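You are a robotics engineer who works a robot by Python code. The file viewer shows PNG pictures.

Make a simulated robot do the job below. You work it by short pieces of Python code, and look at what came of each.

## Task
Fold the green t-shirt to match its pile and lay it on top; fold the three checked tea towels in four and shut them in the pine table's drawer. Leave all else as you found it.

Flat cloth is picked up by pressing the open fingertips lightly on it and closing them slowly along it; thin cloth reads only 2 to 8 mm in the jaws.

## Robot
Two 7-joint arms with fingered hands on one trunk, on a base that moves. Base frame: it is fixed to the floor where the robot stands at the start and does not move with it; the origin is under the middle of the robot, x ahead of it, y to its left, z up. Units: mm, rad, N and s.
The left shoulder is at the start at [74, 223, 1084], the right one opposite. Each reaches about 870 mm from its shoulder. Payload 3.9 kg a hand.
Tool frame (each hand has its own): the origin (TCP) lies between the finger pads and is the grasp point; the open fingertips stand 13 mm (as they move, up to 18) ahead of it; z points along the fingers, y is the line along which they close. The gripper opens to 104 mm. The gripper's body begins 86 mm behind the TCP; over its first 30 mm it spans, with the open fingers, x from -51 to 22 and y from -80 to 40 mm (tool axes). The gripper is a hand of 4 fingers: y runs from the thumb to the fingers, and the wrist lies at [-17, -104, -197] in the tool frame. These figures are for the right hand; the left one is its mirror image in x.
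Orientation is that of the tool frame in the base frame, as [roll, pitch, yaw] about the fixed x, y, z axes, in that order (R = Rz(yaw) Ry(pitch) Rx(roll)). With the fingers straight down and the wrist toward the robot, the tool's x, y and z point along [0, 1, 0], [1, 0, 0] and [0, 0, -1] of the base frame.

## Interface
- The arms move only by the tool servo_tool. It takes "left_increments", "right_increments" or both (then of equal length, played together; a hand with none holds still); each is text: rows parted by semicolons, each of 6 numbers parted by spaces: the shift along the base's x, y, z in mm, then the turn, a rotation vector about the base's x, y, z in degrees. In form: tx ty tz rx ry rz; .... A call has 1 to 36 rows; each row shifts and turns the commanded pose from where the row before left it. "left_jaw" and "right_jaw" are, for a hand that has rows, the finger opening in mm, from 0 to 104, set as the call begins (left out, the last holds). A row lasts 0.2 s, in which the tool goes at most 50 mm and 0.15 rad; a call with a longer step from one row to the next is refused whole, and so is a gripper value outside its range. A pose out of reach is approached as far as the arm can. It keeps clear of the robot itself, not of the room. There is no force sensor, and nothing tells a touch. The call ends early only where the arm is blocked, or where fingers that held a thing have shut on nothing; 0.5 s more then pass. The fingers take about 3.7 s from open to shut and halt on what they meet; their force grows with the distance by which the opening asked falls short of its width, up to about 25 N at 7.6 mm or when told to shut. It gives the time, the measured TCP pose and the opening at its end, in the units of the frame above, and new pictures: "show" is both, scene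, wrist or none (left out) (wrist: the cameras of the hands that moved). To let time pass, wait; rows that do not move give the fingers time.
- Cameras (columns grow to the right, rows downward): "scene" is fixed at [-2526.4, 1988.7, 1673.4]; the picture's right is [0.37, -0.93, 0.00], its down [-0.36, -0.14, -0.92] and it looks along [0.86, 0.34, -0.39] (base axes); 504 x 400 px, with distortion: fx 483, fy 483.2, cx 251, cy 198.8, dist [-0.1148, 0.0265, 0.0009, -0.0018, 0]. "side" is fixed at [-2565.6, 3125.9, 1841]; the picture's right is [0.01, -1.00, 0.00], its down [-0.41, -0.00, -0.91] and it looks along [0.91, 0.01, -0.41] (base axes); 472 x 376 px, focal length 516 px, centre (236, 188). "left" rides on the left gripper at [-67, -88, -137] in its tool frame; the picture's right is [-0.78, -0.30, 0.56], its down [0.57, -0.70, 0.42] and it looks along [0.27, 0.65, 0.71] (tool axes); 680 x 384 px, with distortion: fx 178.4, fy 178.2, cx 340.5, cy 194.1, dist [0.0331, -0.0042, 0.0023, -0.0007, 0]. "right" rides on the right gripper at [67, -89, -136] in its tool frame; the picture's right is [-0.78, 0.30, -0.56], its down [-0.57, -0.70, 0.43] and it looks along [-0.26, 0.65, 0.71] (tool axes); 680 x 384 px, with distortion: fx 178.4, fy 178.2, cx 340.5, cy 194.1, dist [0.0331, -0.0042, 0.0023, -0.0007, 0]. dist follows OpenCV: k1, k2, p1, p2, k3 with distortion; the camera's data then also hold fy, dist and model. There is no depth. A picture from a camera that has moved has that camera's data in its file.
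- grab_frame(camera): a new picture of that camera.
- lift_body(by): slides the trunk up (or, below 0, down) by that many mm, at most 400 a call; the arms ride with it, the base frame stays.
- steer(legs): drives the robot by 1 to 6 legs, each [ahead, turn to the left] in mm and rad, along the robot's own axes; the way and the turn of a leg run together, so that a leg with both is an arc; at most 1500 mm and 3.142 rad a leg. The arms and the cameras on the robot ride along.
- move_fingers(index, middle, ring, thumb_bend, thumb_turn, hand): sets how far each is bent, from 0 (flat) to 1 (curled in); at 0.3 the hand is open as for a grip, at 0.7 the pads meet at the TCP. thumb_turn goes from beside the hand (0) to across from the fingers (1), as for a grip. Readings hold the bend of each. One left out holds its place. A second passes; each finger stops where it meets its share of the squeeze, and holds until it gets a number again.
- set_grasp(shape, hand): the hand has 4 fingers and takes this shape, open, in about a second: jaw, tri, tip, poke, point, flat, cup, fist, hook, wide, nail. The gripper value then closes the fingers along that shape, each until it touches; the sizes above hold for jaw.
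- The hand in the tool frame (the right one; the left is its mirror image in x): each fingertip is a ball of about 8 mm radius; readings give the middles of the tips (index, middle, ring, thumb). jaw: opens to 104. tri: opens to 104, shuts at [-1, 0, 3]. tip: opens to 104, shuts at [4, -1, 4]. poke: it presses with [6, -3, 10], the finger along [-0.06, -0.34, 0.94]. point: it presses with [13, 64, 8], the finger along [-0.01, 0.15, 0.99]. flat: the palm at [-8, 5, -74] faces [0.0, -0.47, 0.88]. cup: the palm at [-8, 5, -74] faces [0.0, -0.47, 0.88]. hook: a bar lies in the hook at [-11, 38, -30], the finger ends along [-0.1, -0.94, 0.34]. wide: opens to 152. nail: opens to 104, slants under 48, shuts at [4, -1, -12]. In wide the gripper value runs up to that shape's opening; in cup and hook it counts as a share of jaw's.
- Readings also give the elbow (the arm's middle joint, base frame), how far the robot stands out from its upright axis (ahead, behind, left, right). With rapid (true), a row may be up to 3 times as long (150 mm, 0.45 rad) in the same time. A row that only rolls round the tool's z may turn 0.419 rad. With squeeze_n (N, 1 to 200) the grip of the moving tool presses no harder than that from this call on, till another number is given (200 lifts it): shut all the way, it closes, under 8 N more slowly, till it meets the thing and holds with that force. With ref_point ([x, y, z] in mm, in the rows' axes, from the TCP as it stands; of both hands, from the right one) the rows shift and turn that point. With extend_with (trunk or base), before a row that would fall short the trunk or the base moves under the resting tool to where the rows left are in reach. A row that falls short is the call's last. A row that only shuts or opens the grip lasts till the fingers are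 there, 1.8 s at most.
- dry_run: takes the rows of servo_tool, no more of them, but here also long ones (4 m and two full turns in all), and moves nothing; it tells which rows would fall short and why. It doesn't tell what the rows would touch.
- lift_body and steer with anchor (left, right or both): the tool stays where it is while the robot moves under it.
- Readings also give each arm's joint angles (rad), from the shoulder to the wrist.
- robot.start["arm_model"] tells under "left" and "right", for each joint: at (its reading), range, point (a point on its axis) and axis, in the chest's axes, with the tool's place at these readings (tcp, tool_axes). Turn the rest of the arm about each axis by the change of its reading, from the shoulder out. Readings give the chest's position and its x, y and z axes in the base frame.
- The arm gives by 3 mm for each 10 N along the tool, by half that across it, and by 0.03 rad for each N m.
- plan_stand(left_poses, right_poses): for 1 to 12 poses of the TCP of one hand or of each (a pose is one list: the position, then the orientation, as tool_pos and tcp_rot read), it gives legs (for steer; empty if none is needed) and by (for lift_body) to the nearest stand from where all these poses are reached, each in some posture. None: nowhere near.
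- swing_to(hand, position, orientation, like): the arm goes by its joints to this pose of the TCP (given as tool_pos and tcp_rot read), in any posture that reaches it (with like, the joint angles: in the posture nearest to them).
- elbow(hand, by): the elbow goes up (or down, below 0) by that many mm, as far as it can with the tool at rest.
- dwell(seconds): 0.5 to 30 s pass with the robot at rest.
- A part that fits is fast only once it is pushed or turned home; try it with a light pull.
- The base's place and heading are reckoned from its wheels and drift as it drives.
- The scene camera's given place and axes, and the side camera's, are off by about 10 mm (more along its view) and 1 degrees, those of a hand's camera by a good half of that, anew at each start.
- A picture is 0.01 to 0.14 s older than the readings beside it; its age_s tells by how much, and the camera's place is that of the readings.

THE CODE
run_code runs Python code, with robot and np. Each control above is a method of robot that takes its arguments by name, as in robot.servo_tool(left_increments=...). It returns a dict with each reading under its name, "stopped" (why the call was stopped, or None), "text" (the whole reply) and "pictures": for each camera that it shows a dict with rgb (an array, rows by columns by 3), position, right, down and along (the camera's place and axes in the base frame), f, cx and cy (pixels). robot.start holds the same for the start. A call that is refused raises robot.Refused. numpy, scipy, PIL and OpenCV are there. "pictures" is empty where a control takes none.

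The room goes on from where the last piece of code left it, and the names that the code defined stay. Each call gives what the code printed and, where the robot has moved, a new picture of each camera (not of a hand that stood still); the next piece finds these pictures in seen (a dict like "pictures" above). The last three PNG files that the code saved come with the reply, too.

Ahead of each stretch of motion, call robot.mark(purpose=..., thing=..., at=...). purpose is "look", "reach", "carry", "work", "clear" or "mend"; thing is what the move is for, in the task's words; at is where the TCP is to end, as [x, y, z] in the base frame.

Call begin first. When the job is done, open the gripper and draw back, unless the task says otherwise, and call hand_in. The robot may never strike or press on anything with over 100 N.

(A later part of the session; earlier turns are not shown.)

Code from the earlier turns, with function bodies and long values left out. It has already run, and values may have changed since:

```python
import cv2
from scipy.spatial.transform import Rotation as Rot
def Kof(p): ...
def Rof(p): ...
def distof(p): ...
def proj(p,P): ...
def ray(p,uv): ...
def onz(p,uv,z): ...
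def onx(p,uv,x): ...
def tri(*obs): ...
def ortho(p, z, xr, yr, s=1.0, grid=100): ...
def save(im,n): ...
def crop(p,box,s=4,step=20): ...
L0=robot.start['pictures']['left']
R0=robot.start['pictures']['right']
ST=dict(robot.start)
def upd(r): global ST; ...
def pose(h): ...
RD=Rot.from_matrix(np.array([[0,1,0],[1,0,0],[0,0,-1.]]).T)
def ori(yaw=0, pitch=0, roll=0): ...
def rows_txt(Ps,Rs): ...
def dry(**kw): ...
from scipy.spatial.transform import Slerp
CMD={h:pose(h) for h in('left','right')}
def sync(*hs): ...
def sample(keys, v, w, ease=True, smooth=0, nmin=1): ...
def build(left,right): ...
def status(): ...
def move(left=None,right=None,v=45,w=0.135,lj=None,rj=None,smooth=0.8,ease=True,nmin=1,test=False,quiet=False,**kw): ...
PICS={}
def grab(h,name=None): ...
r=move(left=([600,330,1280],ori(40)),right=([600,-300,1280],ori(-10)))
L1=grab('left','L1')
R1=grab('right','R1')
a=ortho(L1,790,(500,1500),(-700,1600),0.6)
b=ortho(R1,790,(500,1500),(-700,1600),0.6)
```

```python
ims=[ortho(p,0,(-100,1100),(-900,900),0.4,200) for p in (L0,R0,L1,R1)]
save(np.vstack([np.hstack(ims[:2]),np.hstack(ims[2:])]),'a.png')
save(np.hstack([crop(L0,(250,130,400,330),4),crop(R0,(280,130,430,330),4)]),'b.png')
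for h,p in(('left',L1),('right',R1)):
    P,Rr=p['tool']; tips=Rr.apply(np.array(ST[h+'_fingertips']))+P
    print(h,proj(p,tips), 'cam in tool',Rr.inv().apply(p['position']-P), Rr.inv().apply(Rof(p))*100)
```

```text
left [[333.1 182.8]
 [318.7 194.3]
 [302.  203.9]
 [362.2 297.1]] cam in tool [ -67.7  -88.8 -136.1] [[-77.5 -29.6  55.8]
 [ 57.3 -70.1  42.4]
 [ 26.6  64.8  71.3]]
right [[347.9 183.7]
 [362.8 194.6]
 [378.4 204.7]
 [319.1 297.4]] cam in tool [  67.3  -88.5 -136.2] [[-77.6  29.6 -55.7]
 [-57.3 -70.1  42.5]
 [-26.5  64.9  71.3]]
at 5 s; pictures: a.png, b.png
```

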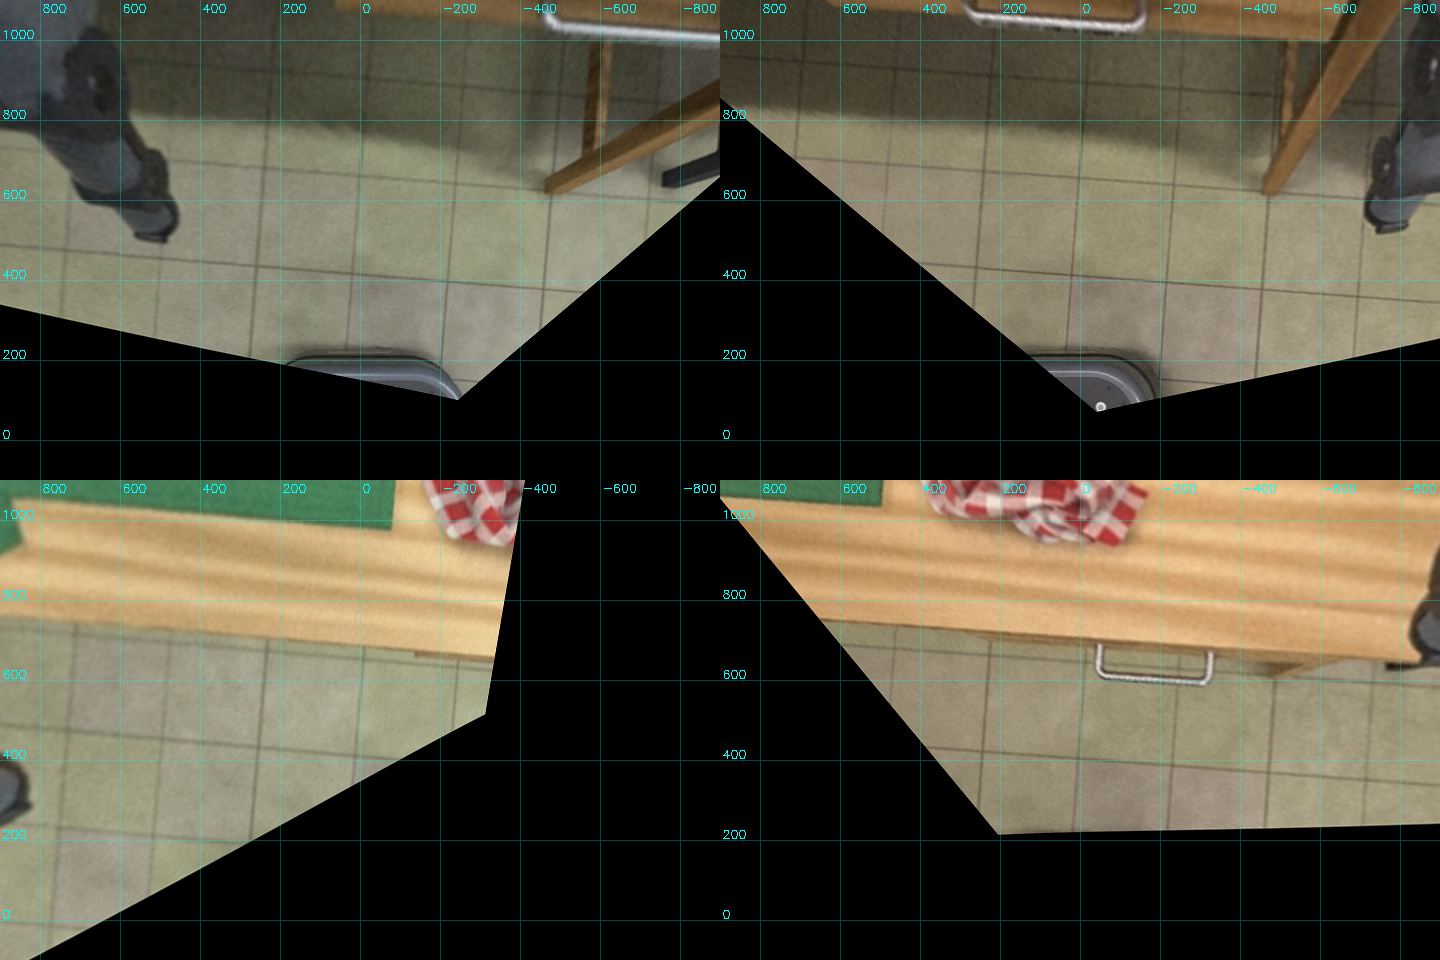

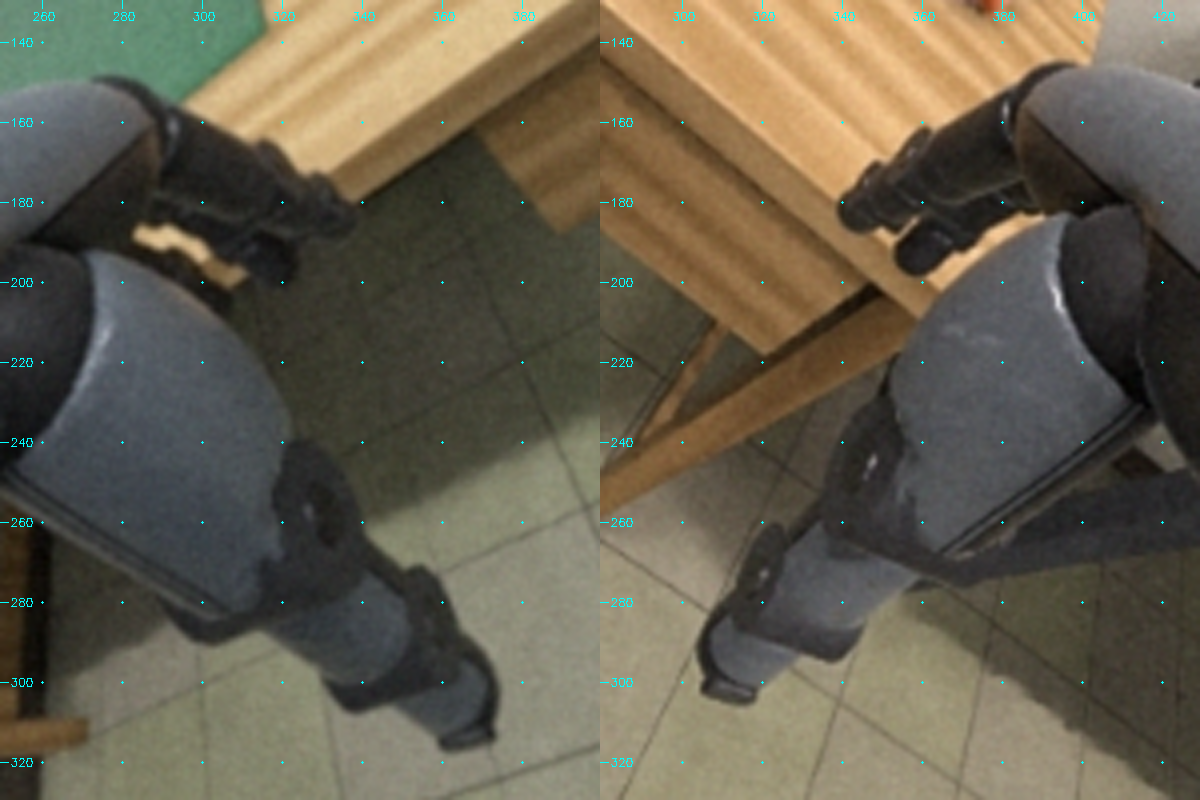

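```python
from scipy.optimize import least_squares
from scipy.ndimage import map_coordinates, gaussian_filter, gaussian_filter1d
CAL={'left':np.zeros(6),'right':np.zeros(6)}
def cor(p,c=None):
    if p.get('cor'): p=p['raw']
    c=CAL[p['hand']] if c is None else c
    q=dict(p); Rm=Rof(p); u,_,vt=np.linalg.svd(Rm); Rm=u@vt
    R2=Rot.from_rotvec(c[:3]).as_matrix()@Rm
    q['right'],q['down'],q['along']=R2; q['position']=np.array(p['position'])+Rm.T@c[3:]
    q['cor']=True; q['raw']=p
    return q
def rays(p,uv):
    u=cv2.undistortPointsIter(np.array(uv,float).reshape(-1,1,2),Kof(p),distof(p),None,None,(cv2.TERM_CRITERIA_COUNT|cv2.TERM_CRITERIA_EPS,50,1e-9)).reshape(-1,2)
    return np.c_[u,np.ones(len(u))]
def onzs(p,n,z):
    d=n@Rof(p); o=np.array(p['position']); return o+d*((z-o[2])/d[:,2])[:,None]
def gridobs(p,g,poly,xr=(-200,1100),yr=(-900,1100),win=45):
    th,a0,b0,pit=g; e1=np.array([np.cos(th),np.sin(th),0]); e2=np.array([-np.sin(th),np.cos(th),0])
    gray=p['rgb'].astype(float).mean(2); mask=np.zeros(gray.shape,np.uint8)
    for pl in poly: cv2.fillPoly(mask,[np.array(pl,np.int32)],1)
    obs=[]
    offs=np.arange(-win,win+1,1.5); al=np.linspace(-40,40,17)
    for ax,(n,t,o,o2) in enumerate(((e1,e2,a0,b0),(e2,e1,b0,a0))):
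        for i in range(-6,8):
            for j in np.arange(-6,8,0.5)+0.25:
                c=n*(o+i*pit)+t*(o2+j*pit)
                P=c+offs[:,None,None]*n+al[None,:,None]*t
                uv=proj(p,P.reshape(-1,3))
                if uv.min()<2 or uv[:,0].max()>677 or uv[:,1].max()>381: continue
                if not mask[uv[:,1].astype(int),uv[:,0].astype(int)].all(): continue
                pr=map_coordinates(gray,[uv[:,1],uv[:,0]],order=1).reshape(len(offs),-1).mean(1)
                d=gaussian_filter1d(pr,2)-gaussian_filter1d(pr,8); k=np.argmin(d)
                if k<3 or k>len(offs)-4 or d[k]>-0.015*pr.mean(): continue
                dk=0.5*(d[k-1]-d[k+1])/(d[k-1]-2*d[k]+d[k+1])
                obs.append((ax,i,*proj(p,c+n*(offs[k]+1.5*dk))[0]))
    return np.array(obs)
polys={'L0':[[(385,200),(470,150),(535,195),(575,200),(620,150),(679,130),(679,345),(480,335),(470,383),(270,383),(270,330),(385,330)]],
'R0':[[(0,0),(110,10),(130,90),(190,140),(280,205),(260,262),(295,300),(330,320),(470,330),(480,383),(120,383),(110,325),(0,285)]],
'L1':[[(385,252),(679,345),(679,383),(300,383),(320,330),(385,325)]],
'R1':[[(0,210),(165,268),(170,290),(230,302),(360,322),(440,350),(440,383),(0,383)]]}
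g=np.array([np.radians(-4),420,20,243.])
pts={'hemF':{'L0':(298,70),'L1':(561.3,79.3),'R1':(229,93)},'hemN':{'L0':(316,137),'L1':(558,240.5),'R1':(110,172)},
'pitF':{'L1':(416,110),'R1':(104,8)},'slvF':{'L1':(422.5,100.5),'R1':(125,9)},'tabFR':{'R0':(414,104),'R1':(350,158)}}
free={'hl':{'L0':(471,137),'R0':(201,125),'R1':(172.5,277)},'hr':{'L0':(574,79),'R0':(263,172),'R1':(221,292)},'red':{'L0':(430,33),'R0':(297,79),'R1':(237.5,213.5)}}
x=np.r_[np.zeros(12),g,790,np.zeros(24)]
names=list(polys)
def cams(x):
    out={}
    for i,n in enumerate(names):
        p=PICS[n]; out[n]=cor(p,(x[:6] if p['hand']=='left' else x[6:12])+x[17+6*i:23+6*i])
    return out
for it in range(3):
    C=cams(x); OB={n:gridobs(C[n],x[12:16],polys[n],win=45 if it==0 else 25) for n in names}
    NB={n:rays(PICS[n],OB[n][:,2:]) for n in names}
    def res(x):
        C=cams(x); th,a0,b0,pit=x[12:16]; r=[]
        for n in names:
            P=onzs(C[n],NB[n],0); o=OB[n]
            a=P[:,0]*np.cos(th)+P[:,1]*np.sin(th); b=-P[:,0]*np.sin(th)+P[:,1]*np.cos(th)
            r+=list(np.where(o[:,0]==0,a-a0-o[:,1]*pit,b-b0-o[:,1]*pit)/3)
        for k,ob in pts.items():
            X,_=tri(*[(C[n],uv) for n,uv in ob.items()]); X[2]=x[16]
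            for n,uv in ob.items(): r+=list((proj(C[n],X)[0]-uv)/0.7)
        for k,ob in free.items():
            X,_=tri(*[(C[n],uv) for n,uv in ob.items()])
            for n,uv in ob.items(): r+=list((proj(C[n],X)[0]-uv)/1.0)
        r+=list(x[:12]/np.tile([.01]*3+[5]*3,2)); r+=list(x[17:]/np.tile([.003]*3+[2]*3,4))
        return np.array(r)
    so=least_squares(res,x,loss='soft_l1',x_scale=np.r_[np.tile([.01]*3+[5]*3,2),.01,5,5,1,5,np.tile([.003]*3+[2]*3,4)]); x=so.x
    print({n:len(OB[n]) for n in names},np.median(abs(so.fun)),np.degrees(x[:3]),x[3:6],np.degrees(x[6:9]),x[9:12],np.degrees(x[12]),x[13:17])
C=cams(x)
for k,ob in {**pts,**free}.items(): print(k,*tri(*[(C[n],uv) for n,uv in ob.items()]))
print((x[17:].reshape(4,6)*[57.3,57.3,57.3,1,1,1]).round(2).tolist())
```

```text
{'L0': 38, 'R0': 50, 'L1': 28, 'R1': 32} 0.41210435416655855 [ 0.2 -0.1  0. ] [ 0.1 -3.   8.6] [-0.3  0.1 -0.5] [1.5 5.5 2.6] -4.489944012098805 [415.8  54.  239.5 796.4]
{'L0': 40, 'R0': 65, 'L1': 30, 'R1': 36} 0.4112495907357167 [ 0.2 -0.1  0. ] [-0.9 -3.3  7.7] [-0.3  0.  -0.4] [2.3 4.2 0.9] -4.4825332813123495 [416.2  53.7 239.6 798.7]
{'L0': 40, 'R0': 64, 'L1': 30, 'R1': 36} 0.41367999373717623 [ 0.2 -0.1  0. ] [-0.9 -3.3  7.9] [-0.3  0.  -0.4] [2.3 4.3 1.1] -4.486327060107533 [416.1  53.7 239.6 798.3]
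hemF [1247.    61.6  796.9] [2.1 1.9 2.3]
hemN [756.9  99.5 798.3] [0.8 1.3 1.2]
pitF [1282.7  470.3  797.9] [0.1 0.1]
slvF [1331.7  448.6  801.1] [2.6 2.6]
tabFR [1315.2 -561.6  798.5] [0.7 0.7]
hl [ 579.9 -128.7  702.9] [2.1 0.3 2.3]
hr [ 566.5 -260.9  705.5] [1.2 2.8 2.4]
red [ 769.1 -194.2  796.2] [1.8 0.9 1.4]
[[0.11, -0.12, -0.11, 0.2, -0.11, -1.03], [0.05, -0.09, 0.2, 0.63, 1.0, -1.14], [-0.08, 0.11, 0.12, -0.34, -0.33, 2.63], [-0.08, 0.1, -0.44, -0.27, -0.38, 1.44]]
at 5 s; pictures: none, as the robot has not moved
```

```python
CAL['left']=x[:6].copy(); CAL['right']=x[6:12].copy(); TH=x[12]; ZT=798.
def B(u,v,z=0):  # table axes -> base
    return np.array([u*np.cos(TH)-v*np.sin(TH),u*np.sin(TH)+v*np.cos(TH),z])
def T(P): P=np.array(P,float); return np.array([P[0]*np.cos(TH)+P[1]*np.sin(TH),-P[0]*np.sin(TH)+P[1]*np.cos(TH),P[2]])
def O(yaw=0,pitch=0,roll=0): return Rot.from_euler('z',TH)*ori(yaw,pitch,roll)
def inT(p):
    p=cor(p); q=dict(p); 
    for k in('position','right','down','along'): q[k]=T(p[k])
    return q
def top(p,ur,vr,s=1,z=None,grid=100): return ortho(inT(p),ZT if z is None else z,ur,vr,s,grid)
def at(p,uv,z=None): return onz(inT(p),uv,ZT if z is None else z)
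for n,uv in dict(hemF=(561.3,79.3),hemN=(558,240.5),pitF=(416,110),slvF1=(422.5,100.5),slvF2=(399.5,95),neckF=(354,146.5),neckN=(344.5,172),slvN2=(350.5,236.5),slvN1=(387,224),pitN=(386.5,211.5),tabFL=(314,118),pileFL=(300,155),pileFR=(334,151)).items(): print(n,at(L1,uv))
print('front edge',at(L1,(322,227)),at(L1,(520,290)),at(R1,(0,203)),at(R1,(305,300)),'far',at(R1,(350,158)),at(R1,(135,0)))
a=top(L1,(500,1500),(-600,1500),0.65); b=top(R1,(500,1500),(-600,1500),0.65)
save(np.vstack([a,b]),'a.png')
```

```text
hemF [1237.2  153.8  798. ]
hemN [743.6 155.5 798. ]
pitF [1239.8  565.   798. ]
slvF1 [1289.6  547.6  798. ]
slvF2 [1367.6  673.3  798. ]
neckF [1070.5  844.6  798. ]
neckN [915.2 844.5 798. ]
slvN2 [616.4 689.  798. ]
slvN1 [697.6 553.2 798. ]
pitN [744.6 568.2 798. ]
tabFL [1373.4 1327.1  798. ]
pileFL [1044.3 1288.7  798. ]
pileFR [1052.8  979.3  798. ]
front edge [620.7 856.2 798. ] [613.9 210.2 798. ] [611.9 209.6 798. ] [ 619.3 -445.8  798. ] far [1354.5 -457.4  798. ] [1364.6  578.8  798. ]
at 5 s; pictures: a.png
```

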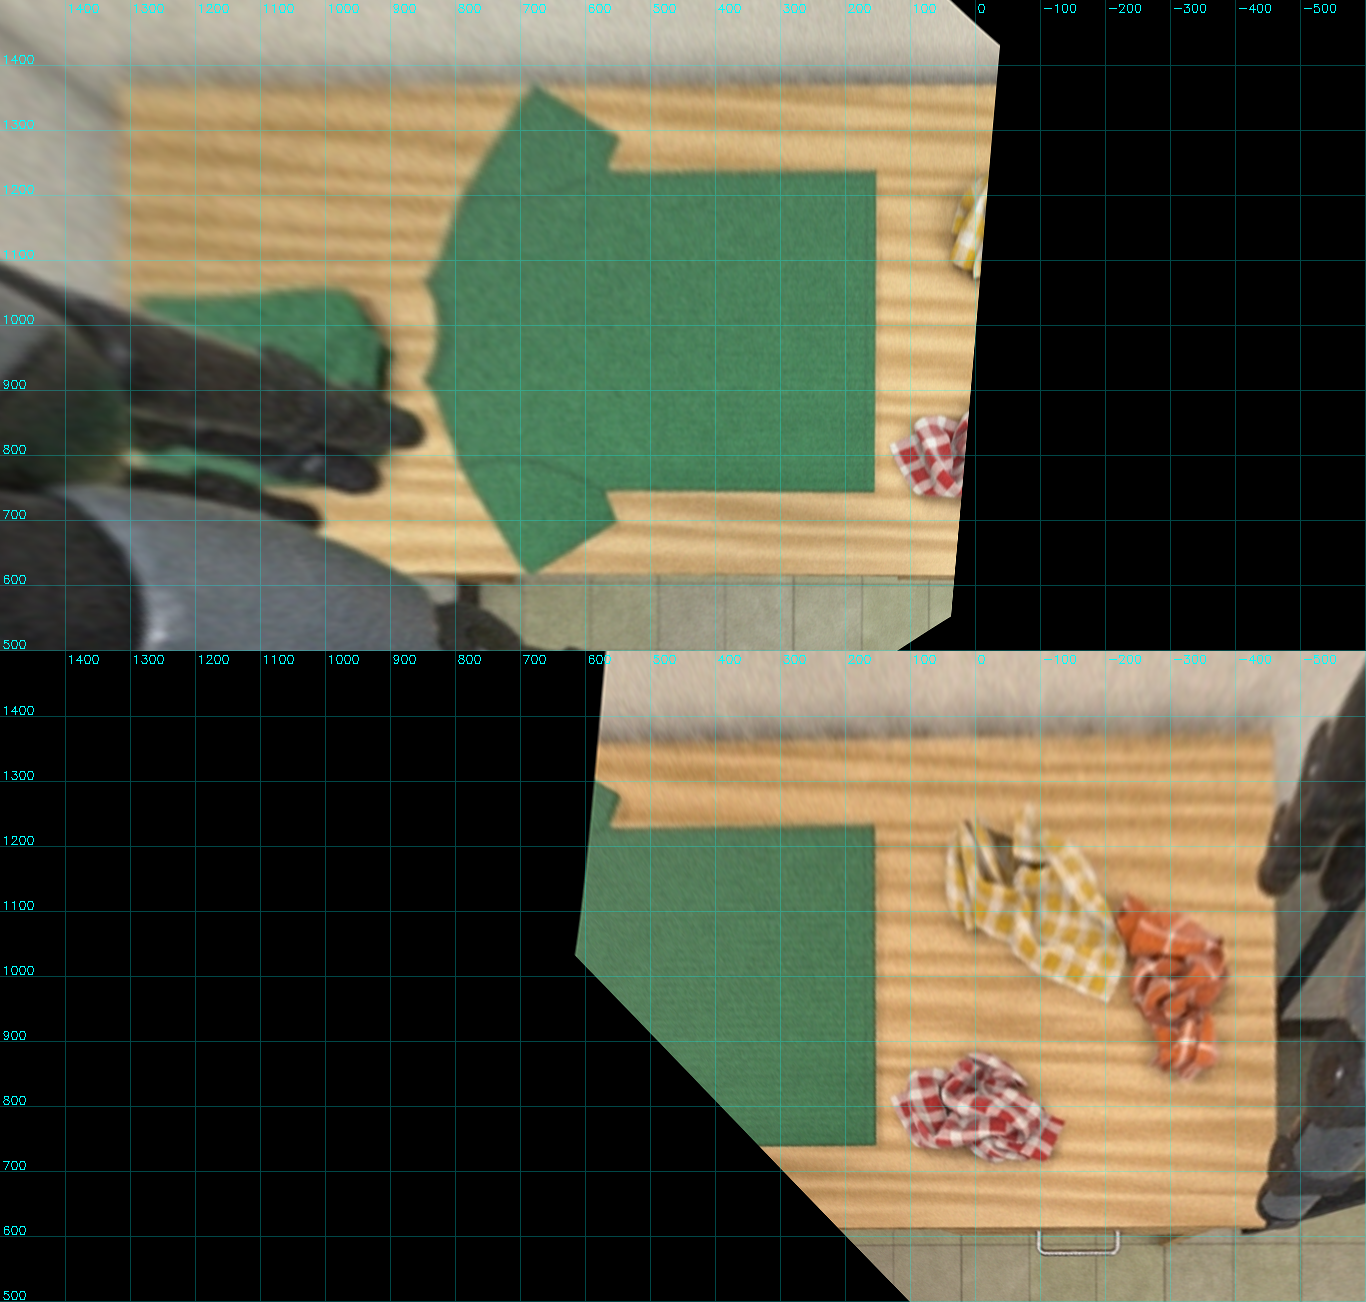

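```python
AM=robot.start['arm_model']
def _rot(a,t):
    K=np.array([[0,-a[2],a[1]],[a[2],0,-a[0]],[-a[1],a[0],0]]); return np.eye(3)+np.sin(t)*K+(1-np.cos(t))*K@K
def fk(h,q):
    m=AM[h]; Rm=np.eye(3); t=np.zeros(3); pts=[];axs=[]
    for i in range(7):
        a=np.array(m['axis'][i]); a=a/np.linalg.norm(a); p=np.array(m['point'][i])
        pts.append(Rm@p+t); axs.append(Rm@a)
        Ri=_rot(a,q[i]-m['at'][i]); t=t+Rm@(p-Ri@p); Rm=Rm@Ri
    return Rm@np.array(m['tcp'])+t, Rm@np.array(m['tool_axes']).T, np.array(pts), np.array(axs)
def ik(h,P,Rt,q0=None,n=80):
    m=AM[h]; lo,hi=np.array(m['range']).T; lo=lo+.04; hi=hi-.04
    q=np.array(ST[h+'_joint angles'] if q0 is None else q0,float); Rt=Rt.as_matrix()
    for _ in range(n):
        p,Rm,pts,axs=fk(h,q); e=np.r_[P-p,200*Rot.from_matrix(Rt@Rm.T).as_rotvec()]
        if np.linalg.norm(e)<.5: break
        J=np.vstack([np.cross(axs,p-pts).T,200*axs.T])
        for _2 in range(2):
            dq=J.T@np.linalg.solve(J@J.T+400*np.eye(6),e)
            bad=((q<=lo)&(dq<0))|((q>=hi)&(dq>0))
            if not bad.any(): break
            J[:,bad]=0
        q=np.clip(q+dq*min(1,.3/max(abs(dq).max(),1e-9)),lo,hi)
    return q,np.linalg.norm(e),pts[3]
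print(fk('left',ST['left_joint angles'])[0]+ST['chest position'],ST['left_tool_pos'])
for cz in(1083,1180,1280):
  for yaw,pit,rol in((0,0,0),(0,20,0),(0,35,0),(45,0,0),(90,0,0),(90,0,-25),(90,0,25),(-45,0,0)):
    out=[]
    for y in(-300,-150,0):
        q=np.array([.8,.6,0,1.2,1.0,-1.2,.3]); best=None
        for xx in range(560,1000,15):
            q,e,el=ik('right',np.array([xx,y,805-cz]),ori(yaw,pit,rol),q)
            if e<1.5: best=xx
            elif best: break
        out.append(best)
    print(cz,(yaw,pit,rol),out)
```

```text
[ 599.9  331.6 1280.7] [600.0, 331.0, 1280.3]
1083 (0, 0, 0) [815, 830, 800]
1083 (0, 20, 0) [875, 875, 845]
1083 (0, 35, 0) [890, 890, 845]
1083 (45, 0, 0) [755, 785, 770]
1083 (90, 0, 0) [680, 710, 695]
1083 (90, 0, -25) [755, 785, 770]
1083 (90, 0, 25) [590, 620, 605]
1083 (-45, 0, 0) [800, 800, 740]
1180 (0, 0, 0) [800, 800, 770]
1180 (0, 20, 0) [830, 845, 815]
1180 (0, 35, 0) [845, 845, 815]
1180 (45, 0, 0) [740, 755, 740]
1180 (90, 0, 0) [650, 680, 665]
1180 (90, 0, -25) [740, 755, 755]
1180 (90, 0, 25) [560, 590, 575]
1180 (-45, 0, 0) [785, 770, 710]
1280 (0, 0, 0) [755, 755, 725]
1280 (0, 20, 0) [785, 785, 740]
1280 (0, 35, 0) [785, 800, 740]
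1280 (45, 0, 0) [695, 725, 710]
1280 (90, 0, 0) [605, 635, 635]
1280 (90, 0, -25) [695, 725, 710]
1280 (90, 0, 25) [None, None, None]
1280 (-45, 0, 0) [740, 725, 665]
at 5 s; pictures: none, as the robot has not moved
```

```python
def baseT():
    b=ST['robot x, y, heading']; p=T([b[0],b[1],0]); return np.array([p[0],p[1],b[2]-TH])
def simlegs(s,legs):
    u,v,h=s
    for d,a in legs:
        if abs(a)<1e-6: u+=d*np.cos(h); v+=d*np.sin(h)
        else: u+=d/a*(np.sin(h+a)-np.sin(h)); v-=d/a*(np.cos(h+a)-np.cos(h))
        h+=a
    return np.array([u,v,h])
def drive(legs,**kw):
    r=upd(robot.steer(legs=[[float(a),float(b)] for a,b in legs],**kw)); sync(); print('steer',r['stopped'],'baseT',baseT()[:2],np.degrees(baseT()[2]),'out',ST['stands out']); return r
s0=baseT()
so=least_squares(lambda z:(simlegs(s0,[(60,z[0]),(z[1],0),(60,-z[0]-s0[2])])[:2]-[300,470]),[1,400]); a,d=so.x; print(a,d)
mid=simlegs(s0,[(60,a),(d,0)])
robot.mark(purpose='reach',thing='green t-shirt',at=B(mid[0]+40,mid[1]+680,1280).tolist())
r=drive([(60,a),(d,0)])
L2=grab('left','L2'); R2=grab('right','R2')
save(np.vstack([top(L2,(550,1400),(400,1500),1),top(R2,(550,1400),(400,1500),1)]),'a.png')
```

```text
1.034500635597079 456.05286931703455
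steer None baseT [256.6 441.2] 62.06858547075526 out [680.0, 240.0, 460.0, 480.0]
at 11 s; pictures: scene, right, left, side, a.png
```

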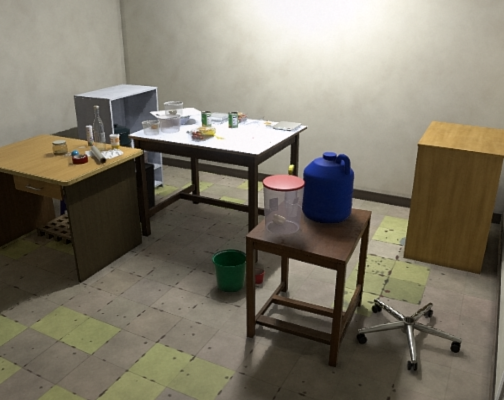

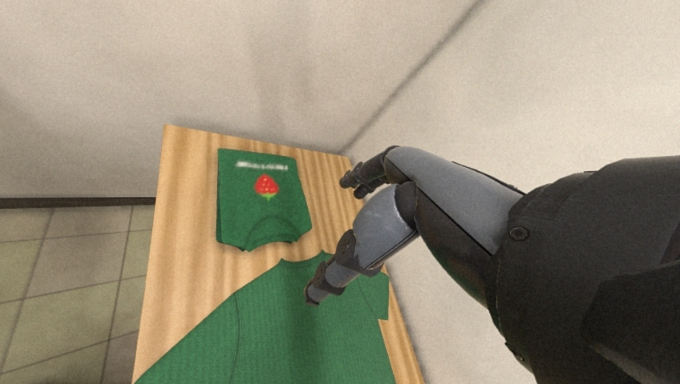

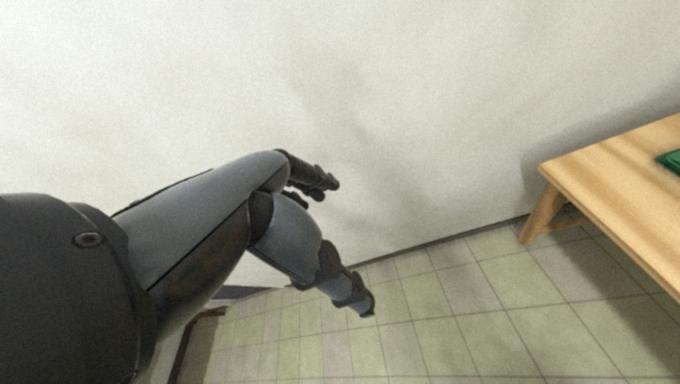

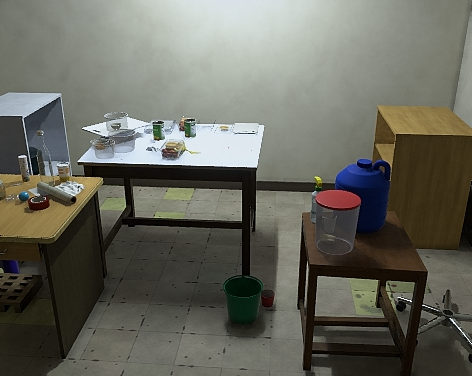

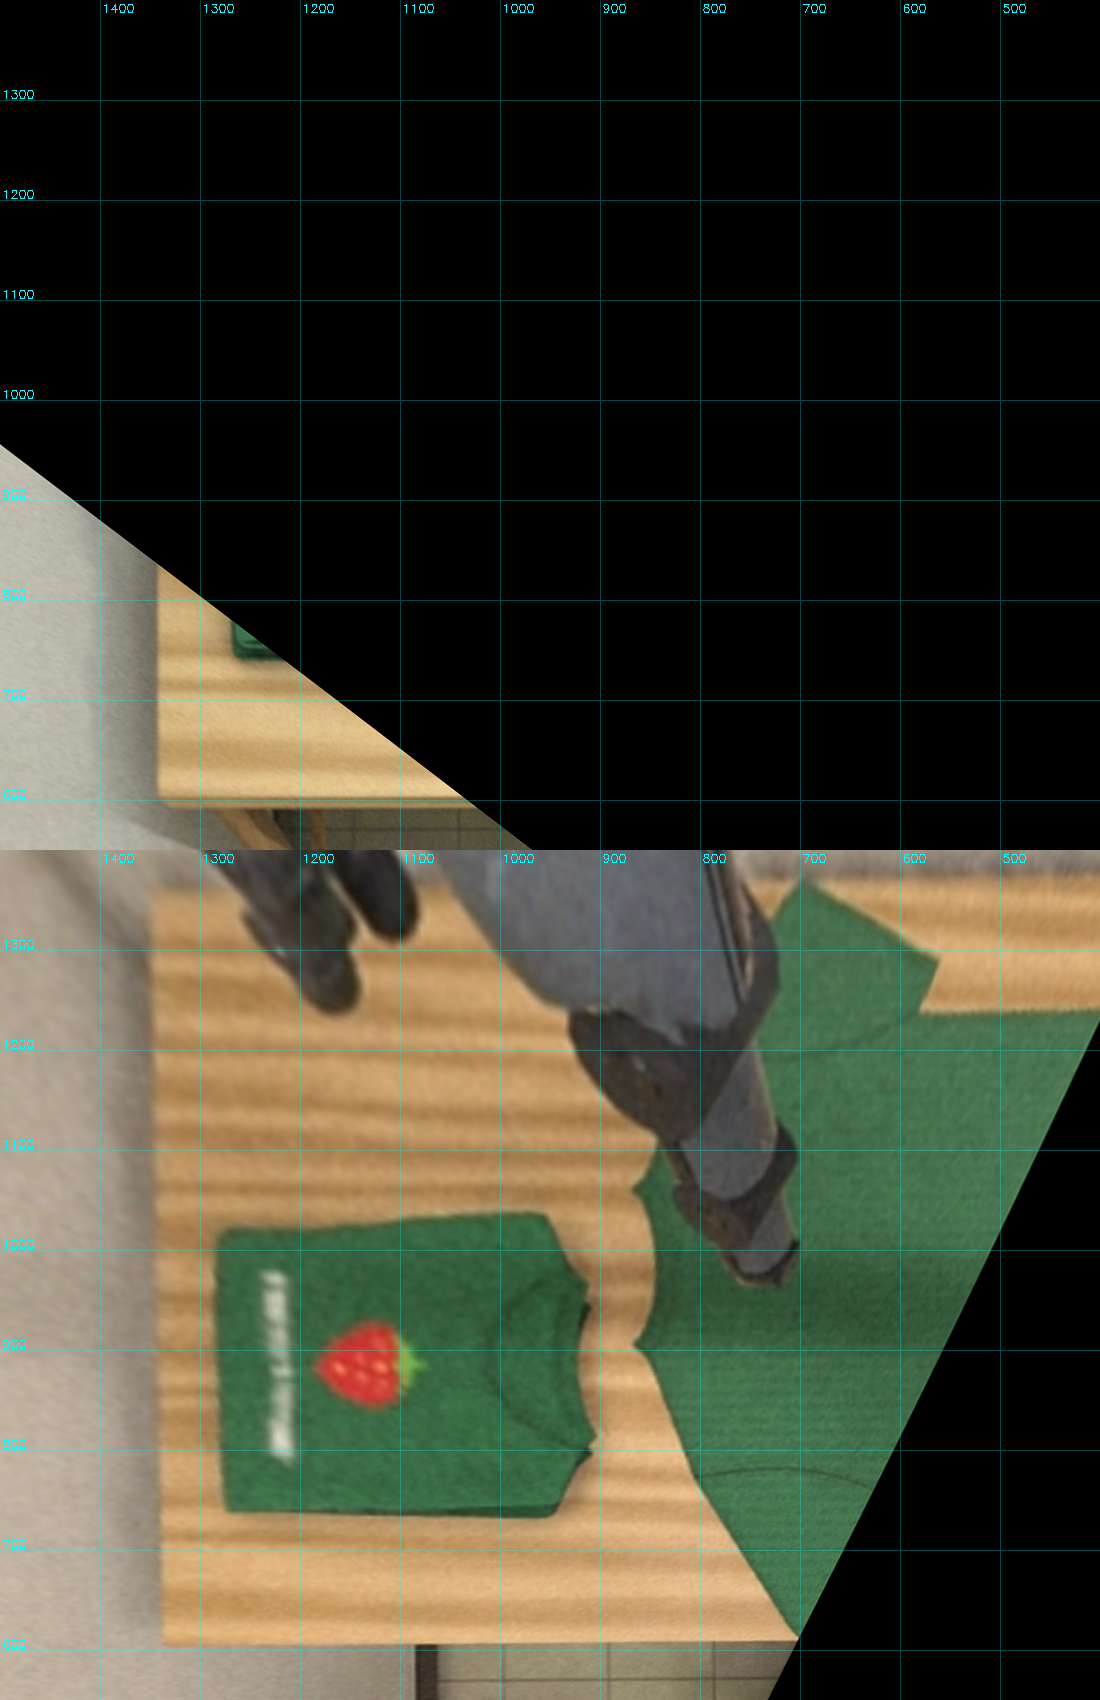

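```python
save(crop(R2,(195,130,345,290),7),'a.png'); save(crop(L2,(620,120,680,210),8),'b.png')
print('corner',tri((inT(L2),(655.5,158)),(inT(R2),(218.5,149))), 'tab',tri((inT(L2),(537.5,166)),(inT(R2),(164.5,124.5))))
```

```text
corner (array([ 740.3, 1262.3,  806.7]), array([0.8, 0.8])) tab (array([ 604.7, 1343.2,  786. ]), array([0.6, 0.6]))
at 11 s; pictures: a.png, b.png
```

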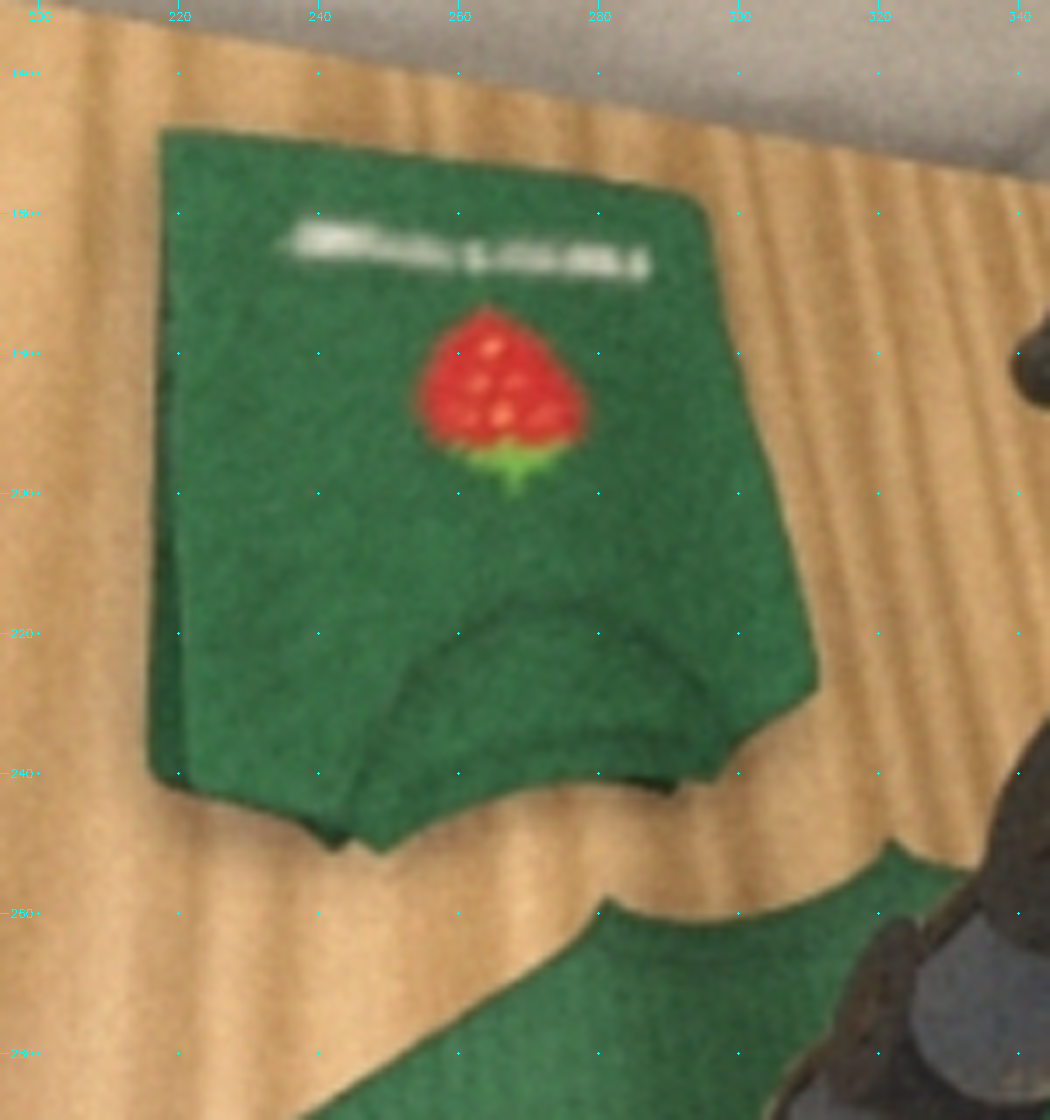

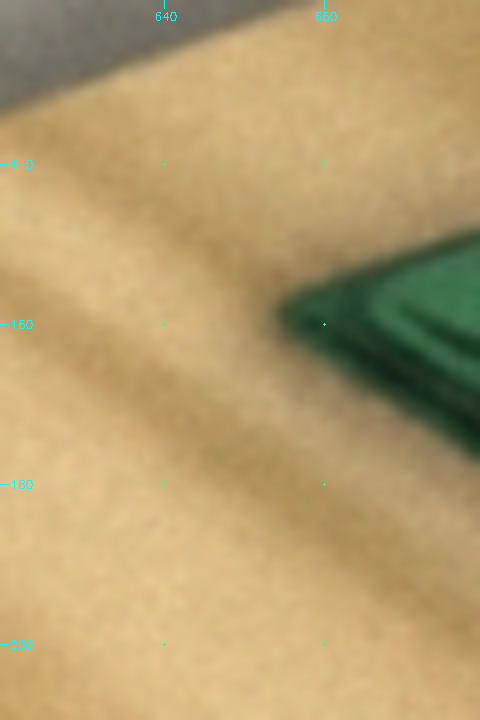

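```python
print('top corner',tri((inT(L2),(665.5,158)),(inT(R2),(217.7,148.5))))
for z in (815,825,835):
    c={k:at(R2,uv,z) for k,uv in dict(foldN=(217.5,148),foldF=(295,157.5),shN=(221.5,241.5),shF=(311.5,227.5),neckN=(249,251.5),neckF=(297,241),neckM=(275,241.3)).items()}
    print(z,{k:v[:2].round().tolist() for k,v in c.items()})
    print(' w',np.linalg.norm(c['foldN']-c['foldF']),np.linalg.norm(c['shN']-c['shF']),'neck',np.linalg.norm(c['neckN']-c['neckF']),'len',np.linalg.norm((c['foldN']+c['foldF'])/2-(c['neckN']+c['neckF'])/2))
print(at(R2,(281,258)),at(R2,(322,249.5)), inT(R2)['position'])
```

```text
top corner (array([ 736.9, 1250.7,  824. ]), array([0.7, 0.7]))
815 {'foldN': [737.0, 1260.0], 'foldF': [1014.0, 1271.0], 'shN': [745.0, 941.0], 'shF': [1027.0, 952.0], 'neckN': [811.0, 901.0], 'neckF': [961.0, 910.0], 'neckM': [887.0, 920.0]}
 w 276.45394112744185 282.01812036343995 neck 150.61201538334817 len 360.28962860312566
825 {'foldN': [737.0, 1253.0], 'foldF': [1008.0, 1263.0], 'shN': [744.0, 938.0], 'shF': [1021.0, 949.0], 'neckN': [809.0, 899.0], 'neckF': [957.0, 908.0], 'neckM': [884.0, 918.0]}
 w 271.8445691133459 277.3159756728279 neck 148.10083103971604 len 354.28244735521304
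835 {'foldN': [736.0, 1245.0], 'foldF': [1003.0, 1255.0], 'shN': [743.0, 936.0], 'shF': [1016.0, 947.0], 'neckN': [807.0, 898.0], 'neckF': [952.0, 906.0], 'neckM': [881.0, 916.0]}
 w 267.23519709925006 272.61383098221575 neck 145.58964669608403 len 348.2752661073006
[905.7 866.7 798. ] [1062.1  867.2  798. ] [ 697.3  798.8 1414.8]
at 11 s; pictures: none, as the robot has not moved
```

```python
def rel(x,y,z):
    b=ST['robot x, y, heading']; c,s=np.cos(b[2]),np.sin(b[2]); return np.array([b[0]+c*x-s*y,b[1]+s*x+c*y,z])
def relO(*a): return Rot.from_euler('z',ST['robot x, y, heading'][2])*ori(*a)
for zz in(790,700):
  for yaw in (90,):
    wps=[(rel(400,-100,zz),relO(yaw,40))]+[(rel(xx,0,zz),relO(yaw,40)) for xx in range(320,40,-20)]
    print(zz,yaw,dry(right=wps)['text'][:700],'\n')
wps=[(rel(400,-100,790),relO(0,0))]+[(rel(xx,0,790),relO(0,-20)) for xx in range(400,40,-20)]
print(dry(right=wps)['text'][:700])
```

```text
790 90 right hand would fall short: row 7, 8, 9, 10, 11, 12, 13, 14, 15 (row 7: joint 4, 5 at its end (1 is at the shoulder); short by 21.0 mm and 0.0 rad; another posture of the arm reaches the last pose; with extend_with the robot looks for a place from which the rows are in reach)
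right fingertips at the last pose, as now bent (base frame): [[277.0, 486.0, 826.0], [288.0, 506.0, 825.0], [303.0, 525.0, 828.0], [361.0, 446.0, 751.0]] 

700 90 every row is in reach
right fingertips at the last pose, as now bent (base frame): [[277.0, 486.0, 736.0], [288.0, 506.0, 735.0], [303.0, 525.0, 738.0], [361.0, 446.0, 661.0]] 

right hand would fall short: row 1, 8, 9, 10, 11, 12, 13, 14, 15, 16, 17, 18, 19 (row 1: joint 4, 6 at its end (1 is at the shoulder); short by 177.0 mm and 0.052 rad; the last pose is in reach with the trunk moved by 150.0 mm; with extend_with the robot looks for a place from which the rows are in reach)
right fingertips at the last pose, as now bent (base frame): [[342.0, 523.0, 767.0], [362.0, 511.0, 766.0], [383.0, 499.0, 769.0], [292.0, 422.0, 809.0]]
at 11 s; pictures: scene, side
```

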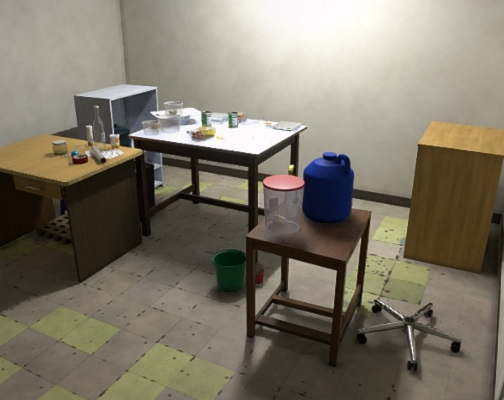

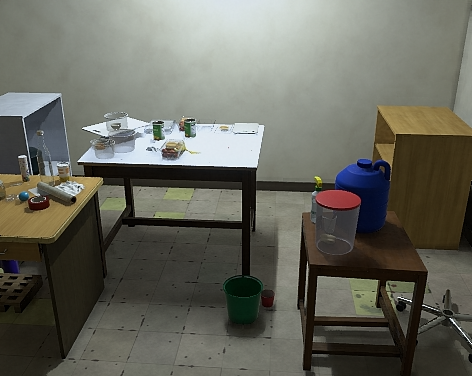

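```python
for zz in(700,620):
    wps=[(rel(400,-100,zz),relO(90,40))]+[(rel(xx,0,zz),relO(90,40)) for xx in range(300,-260,-20)]
    print(zz,dry(right=wps)['text'].split('\n')[0],'\n')
wps=[(rel(500,-100,1000),relO(30,40))]+[(rel(xx,0,1000),relO(120,70)) for xx in range(400,-100,-20)]
print(dry(right=wps)['text'].split('\n')[0])
```

```text
700 right hand would fall short: row 19, 20, 21, 22, 23, 24, 25, 26, 27, 28, 29 (row 19: the arm would meet the robot's body; short by 12.0 mm and 0.0 rad; another posture of the arm reaches the last pose; with extend_with the robot looks for a place from which the rows are in reach) 

620 right hand would fall short: row 19, 20, 21, 22, 23, 24, 25, 26, 27, 28, 29 (row 19: the arm would meet the robot's body; short by 14.0 mm and 0.0 rad; another posture of the arm reaches the last pose; with extend_with the robot looks for a place from which the rows are in reach) 

right hand would fall short: row 1, 2, 3, 4, 5, 6, 7, 8, 9, 10, 11, 12, 13, 14, 15, 16, 17, 18, 19, 20, 21, 22, 23, 24, 25, 26 (row 1: the arm would meet the robot's body; short by 55.0 mm and 0.157 rad; no clear posture reaches the last pose from here; it does with the base -100.0 mm ahead and 0.0 to the left and the trunk moved by 300.0; with extend_with the robot looks for a place from which the rows are in reach)
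at 11 s; pictures: scene, side
```

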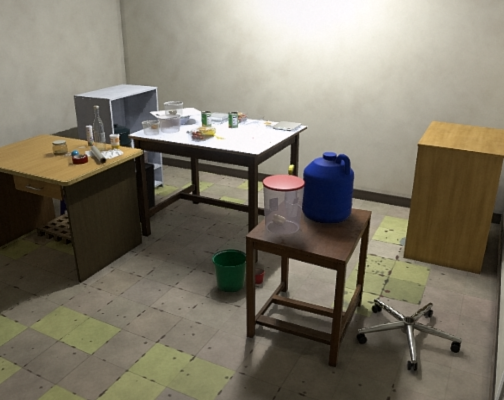

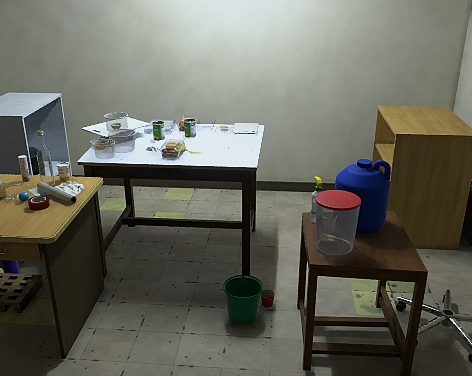

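```python
for xx in(120,40):
  for yaw,pit in((90,90),(90,110),(110,90)):
    wps=[(rel(400,-100,700),relO(60,40)),(rel(xx,0,600),relO(yaw,pit))]+[(rel(xx,0,zz),relO(yaw,pit)) for zz in range(620,1100,20)]
    t=dry(right=wps)['text'].split('\n')[0]; print(xx,yaw,pit,t[t.find('('):][:130])
```

```text
120 90 90 (row 15: the arm would meet the robot's body; short by 21.0 mm and 0.0 rad; the last pose is in reach with the trunk moved by 250.
120 90 110 (row 2: joint 6 at its end (1 is at the shoulder); short by 40.0 mm and 0.175 rad; the last pose is in reach with the trunk moved 
120 110 90 (row 15: the arm would meet the robot's body; short by 21.0 mm and 0.0 rad; the last pose is in reach with the trunk moved by -250
40 90 90 (row 15: the arm would meet the robot's body; short by 22.0 mm and 0.0 rad; the last pose is in reach with the trunk moved by 250.
40 90 110 (row 2: joint 6 at its end (1 is at the shoulder); short by 50.0 mm and 0.157 rad; the last pose is in reach with the trunk moved 
40 110 90 (row 15: the arm would meet the robot's body; short by 22.0 mm and 0.0 rad; the last pose is in reach with the trunk moved by 250.
at 11 s; pictures: scene, side
```

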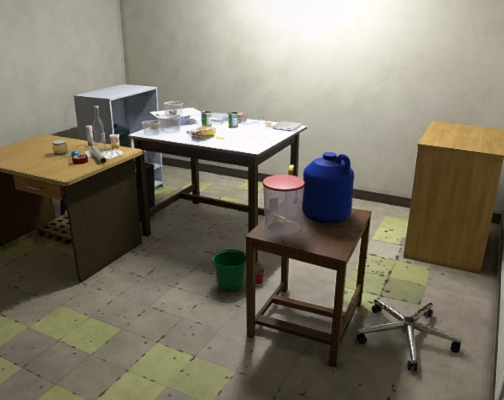

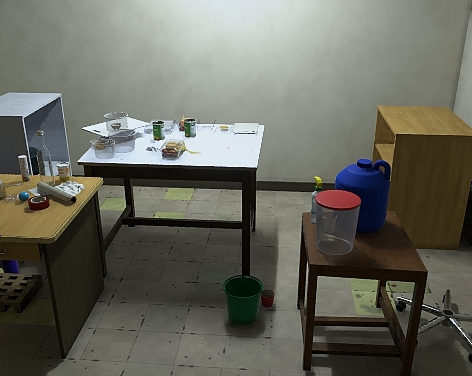

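```python
robot.mark(purpose='reach',thing='green t-shirt',at=B(920,180,1380).tolist())
r=drive([(80,-baseT()[2]+0.005)])
r=upd(robot.lift_body(by=100)); sync(); status()
L3=grab('left','L3'); R3=grab('right','R3')
save(np.vstack([top(L3,(550,1400),(-100,1400),.8),top(R3,(550,1400),(-100,1400),.8)]),'a.png')
```

```text
steer None baseT [323.4 482.5] 0.647509832731017 out [680.0, 240.0, 460.0, 480.0]
left p [ 980.8  743.  1379.1] err [0. 0. 0.] rerr 0.0 w 103.8 elb [649.0, 834.0, 1354.0] q [1.957, 1.241, -1.175, 1.391, 1.326, -1.923, 1.121]
right p [ 936.5  114.3 1378.9] err [0. 0. 0.] rerr 0.0 w 103.8 elb [611.9, 32.0, 1315.1] q [1.705, 1.194, -0.742, 1.435, 1.316, -1.873, 0.7]
t 16.1 base [360.1, 455.7, -0.067] chest [359.1, 455.6, 1183.5]
at 16 s; pictures: scene, right, left, side, a.png
```

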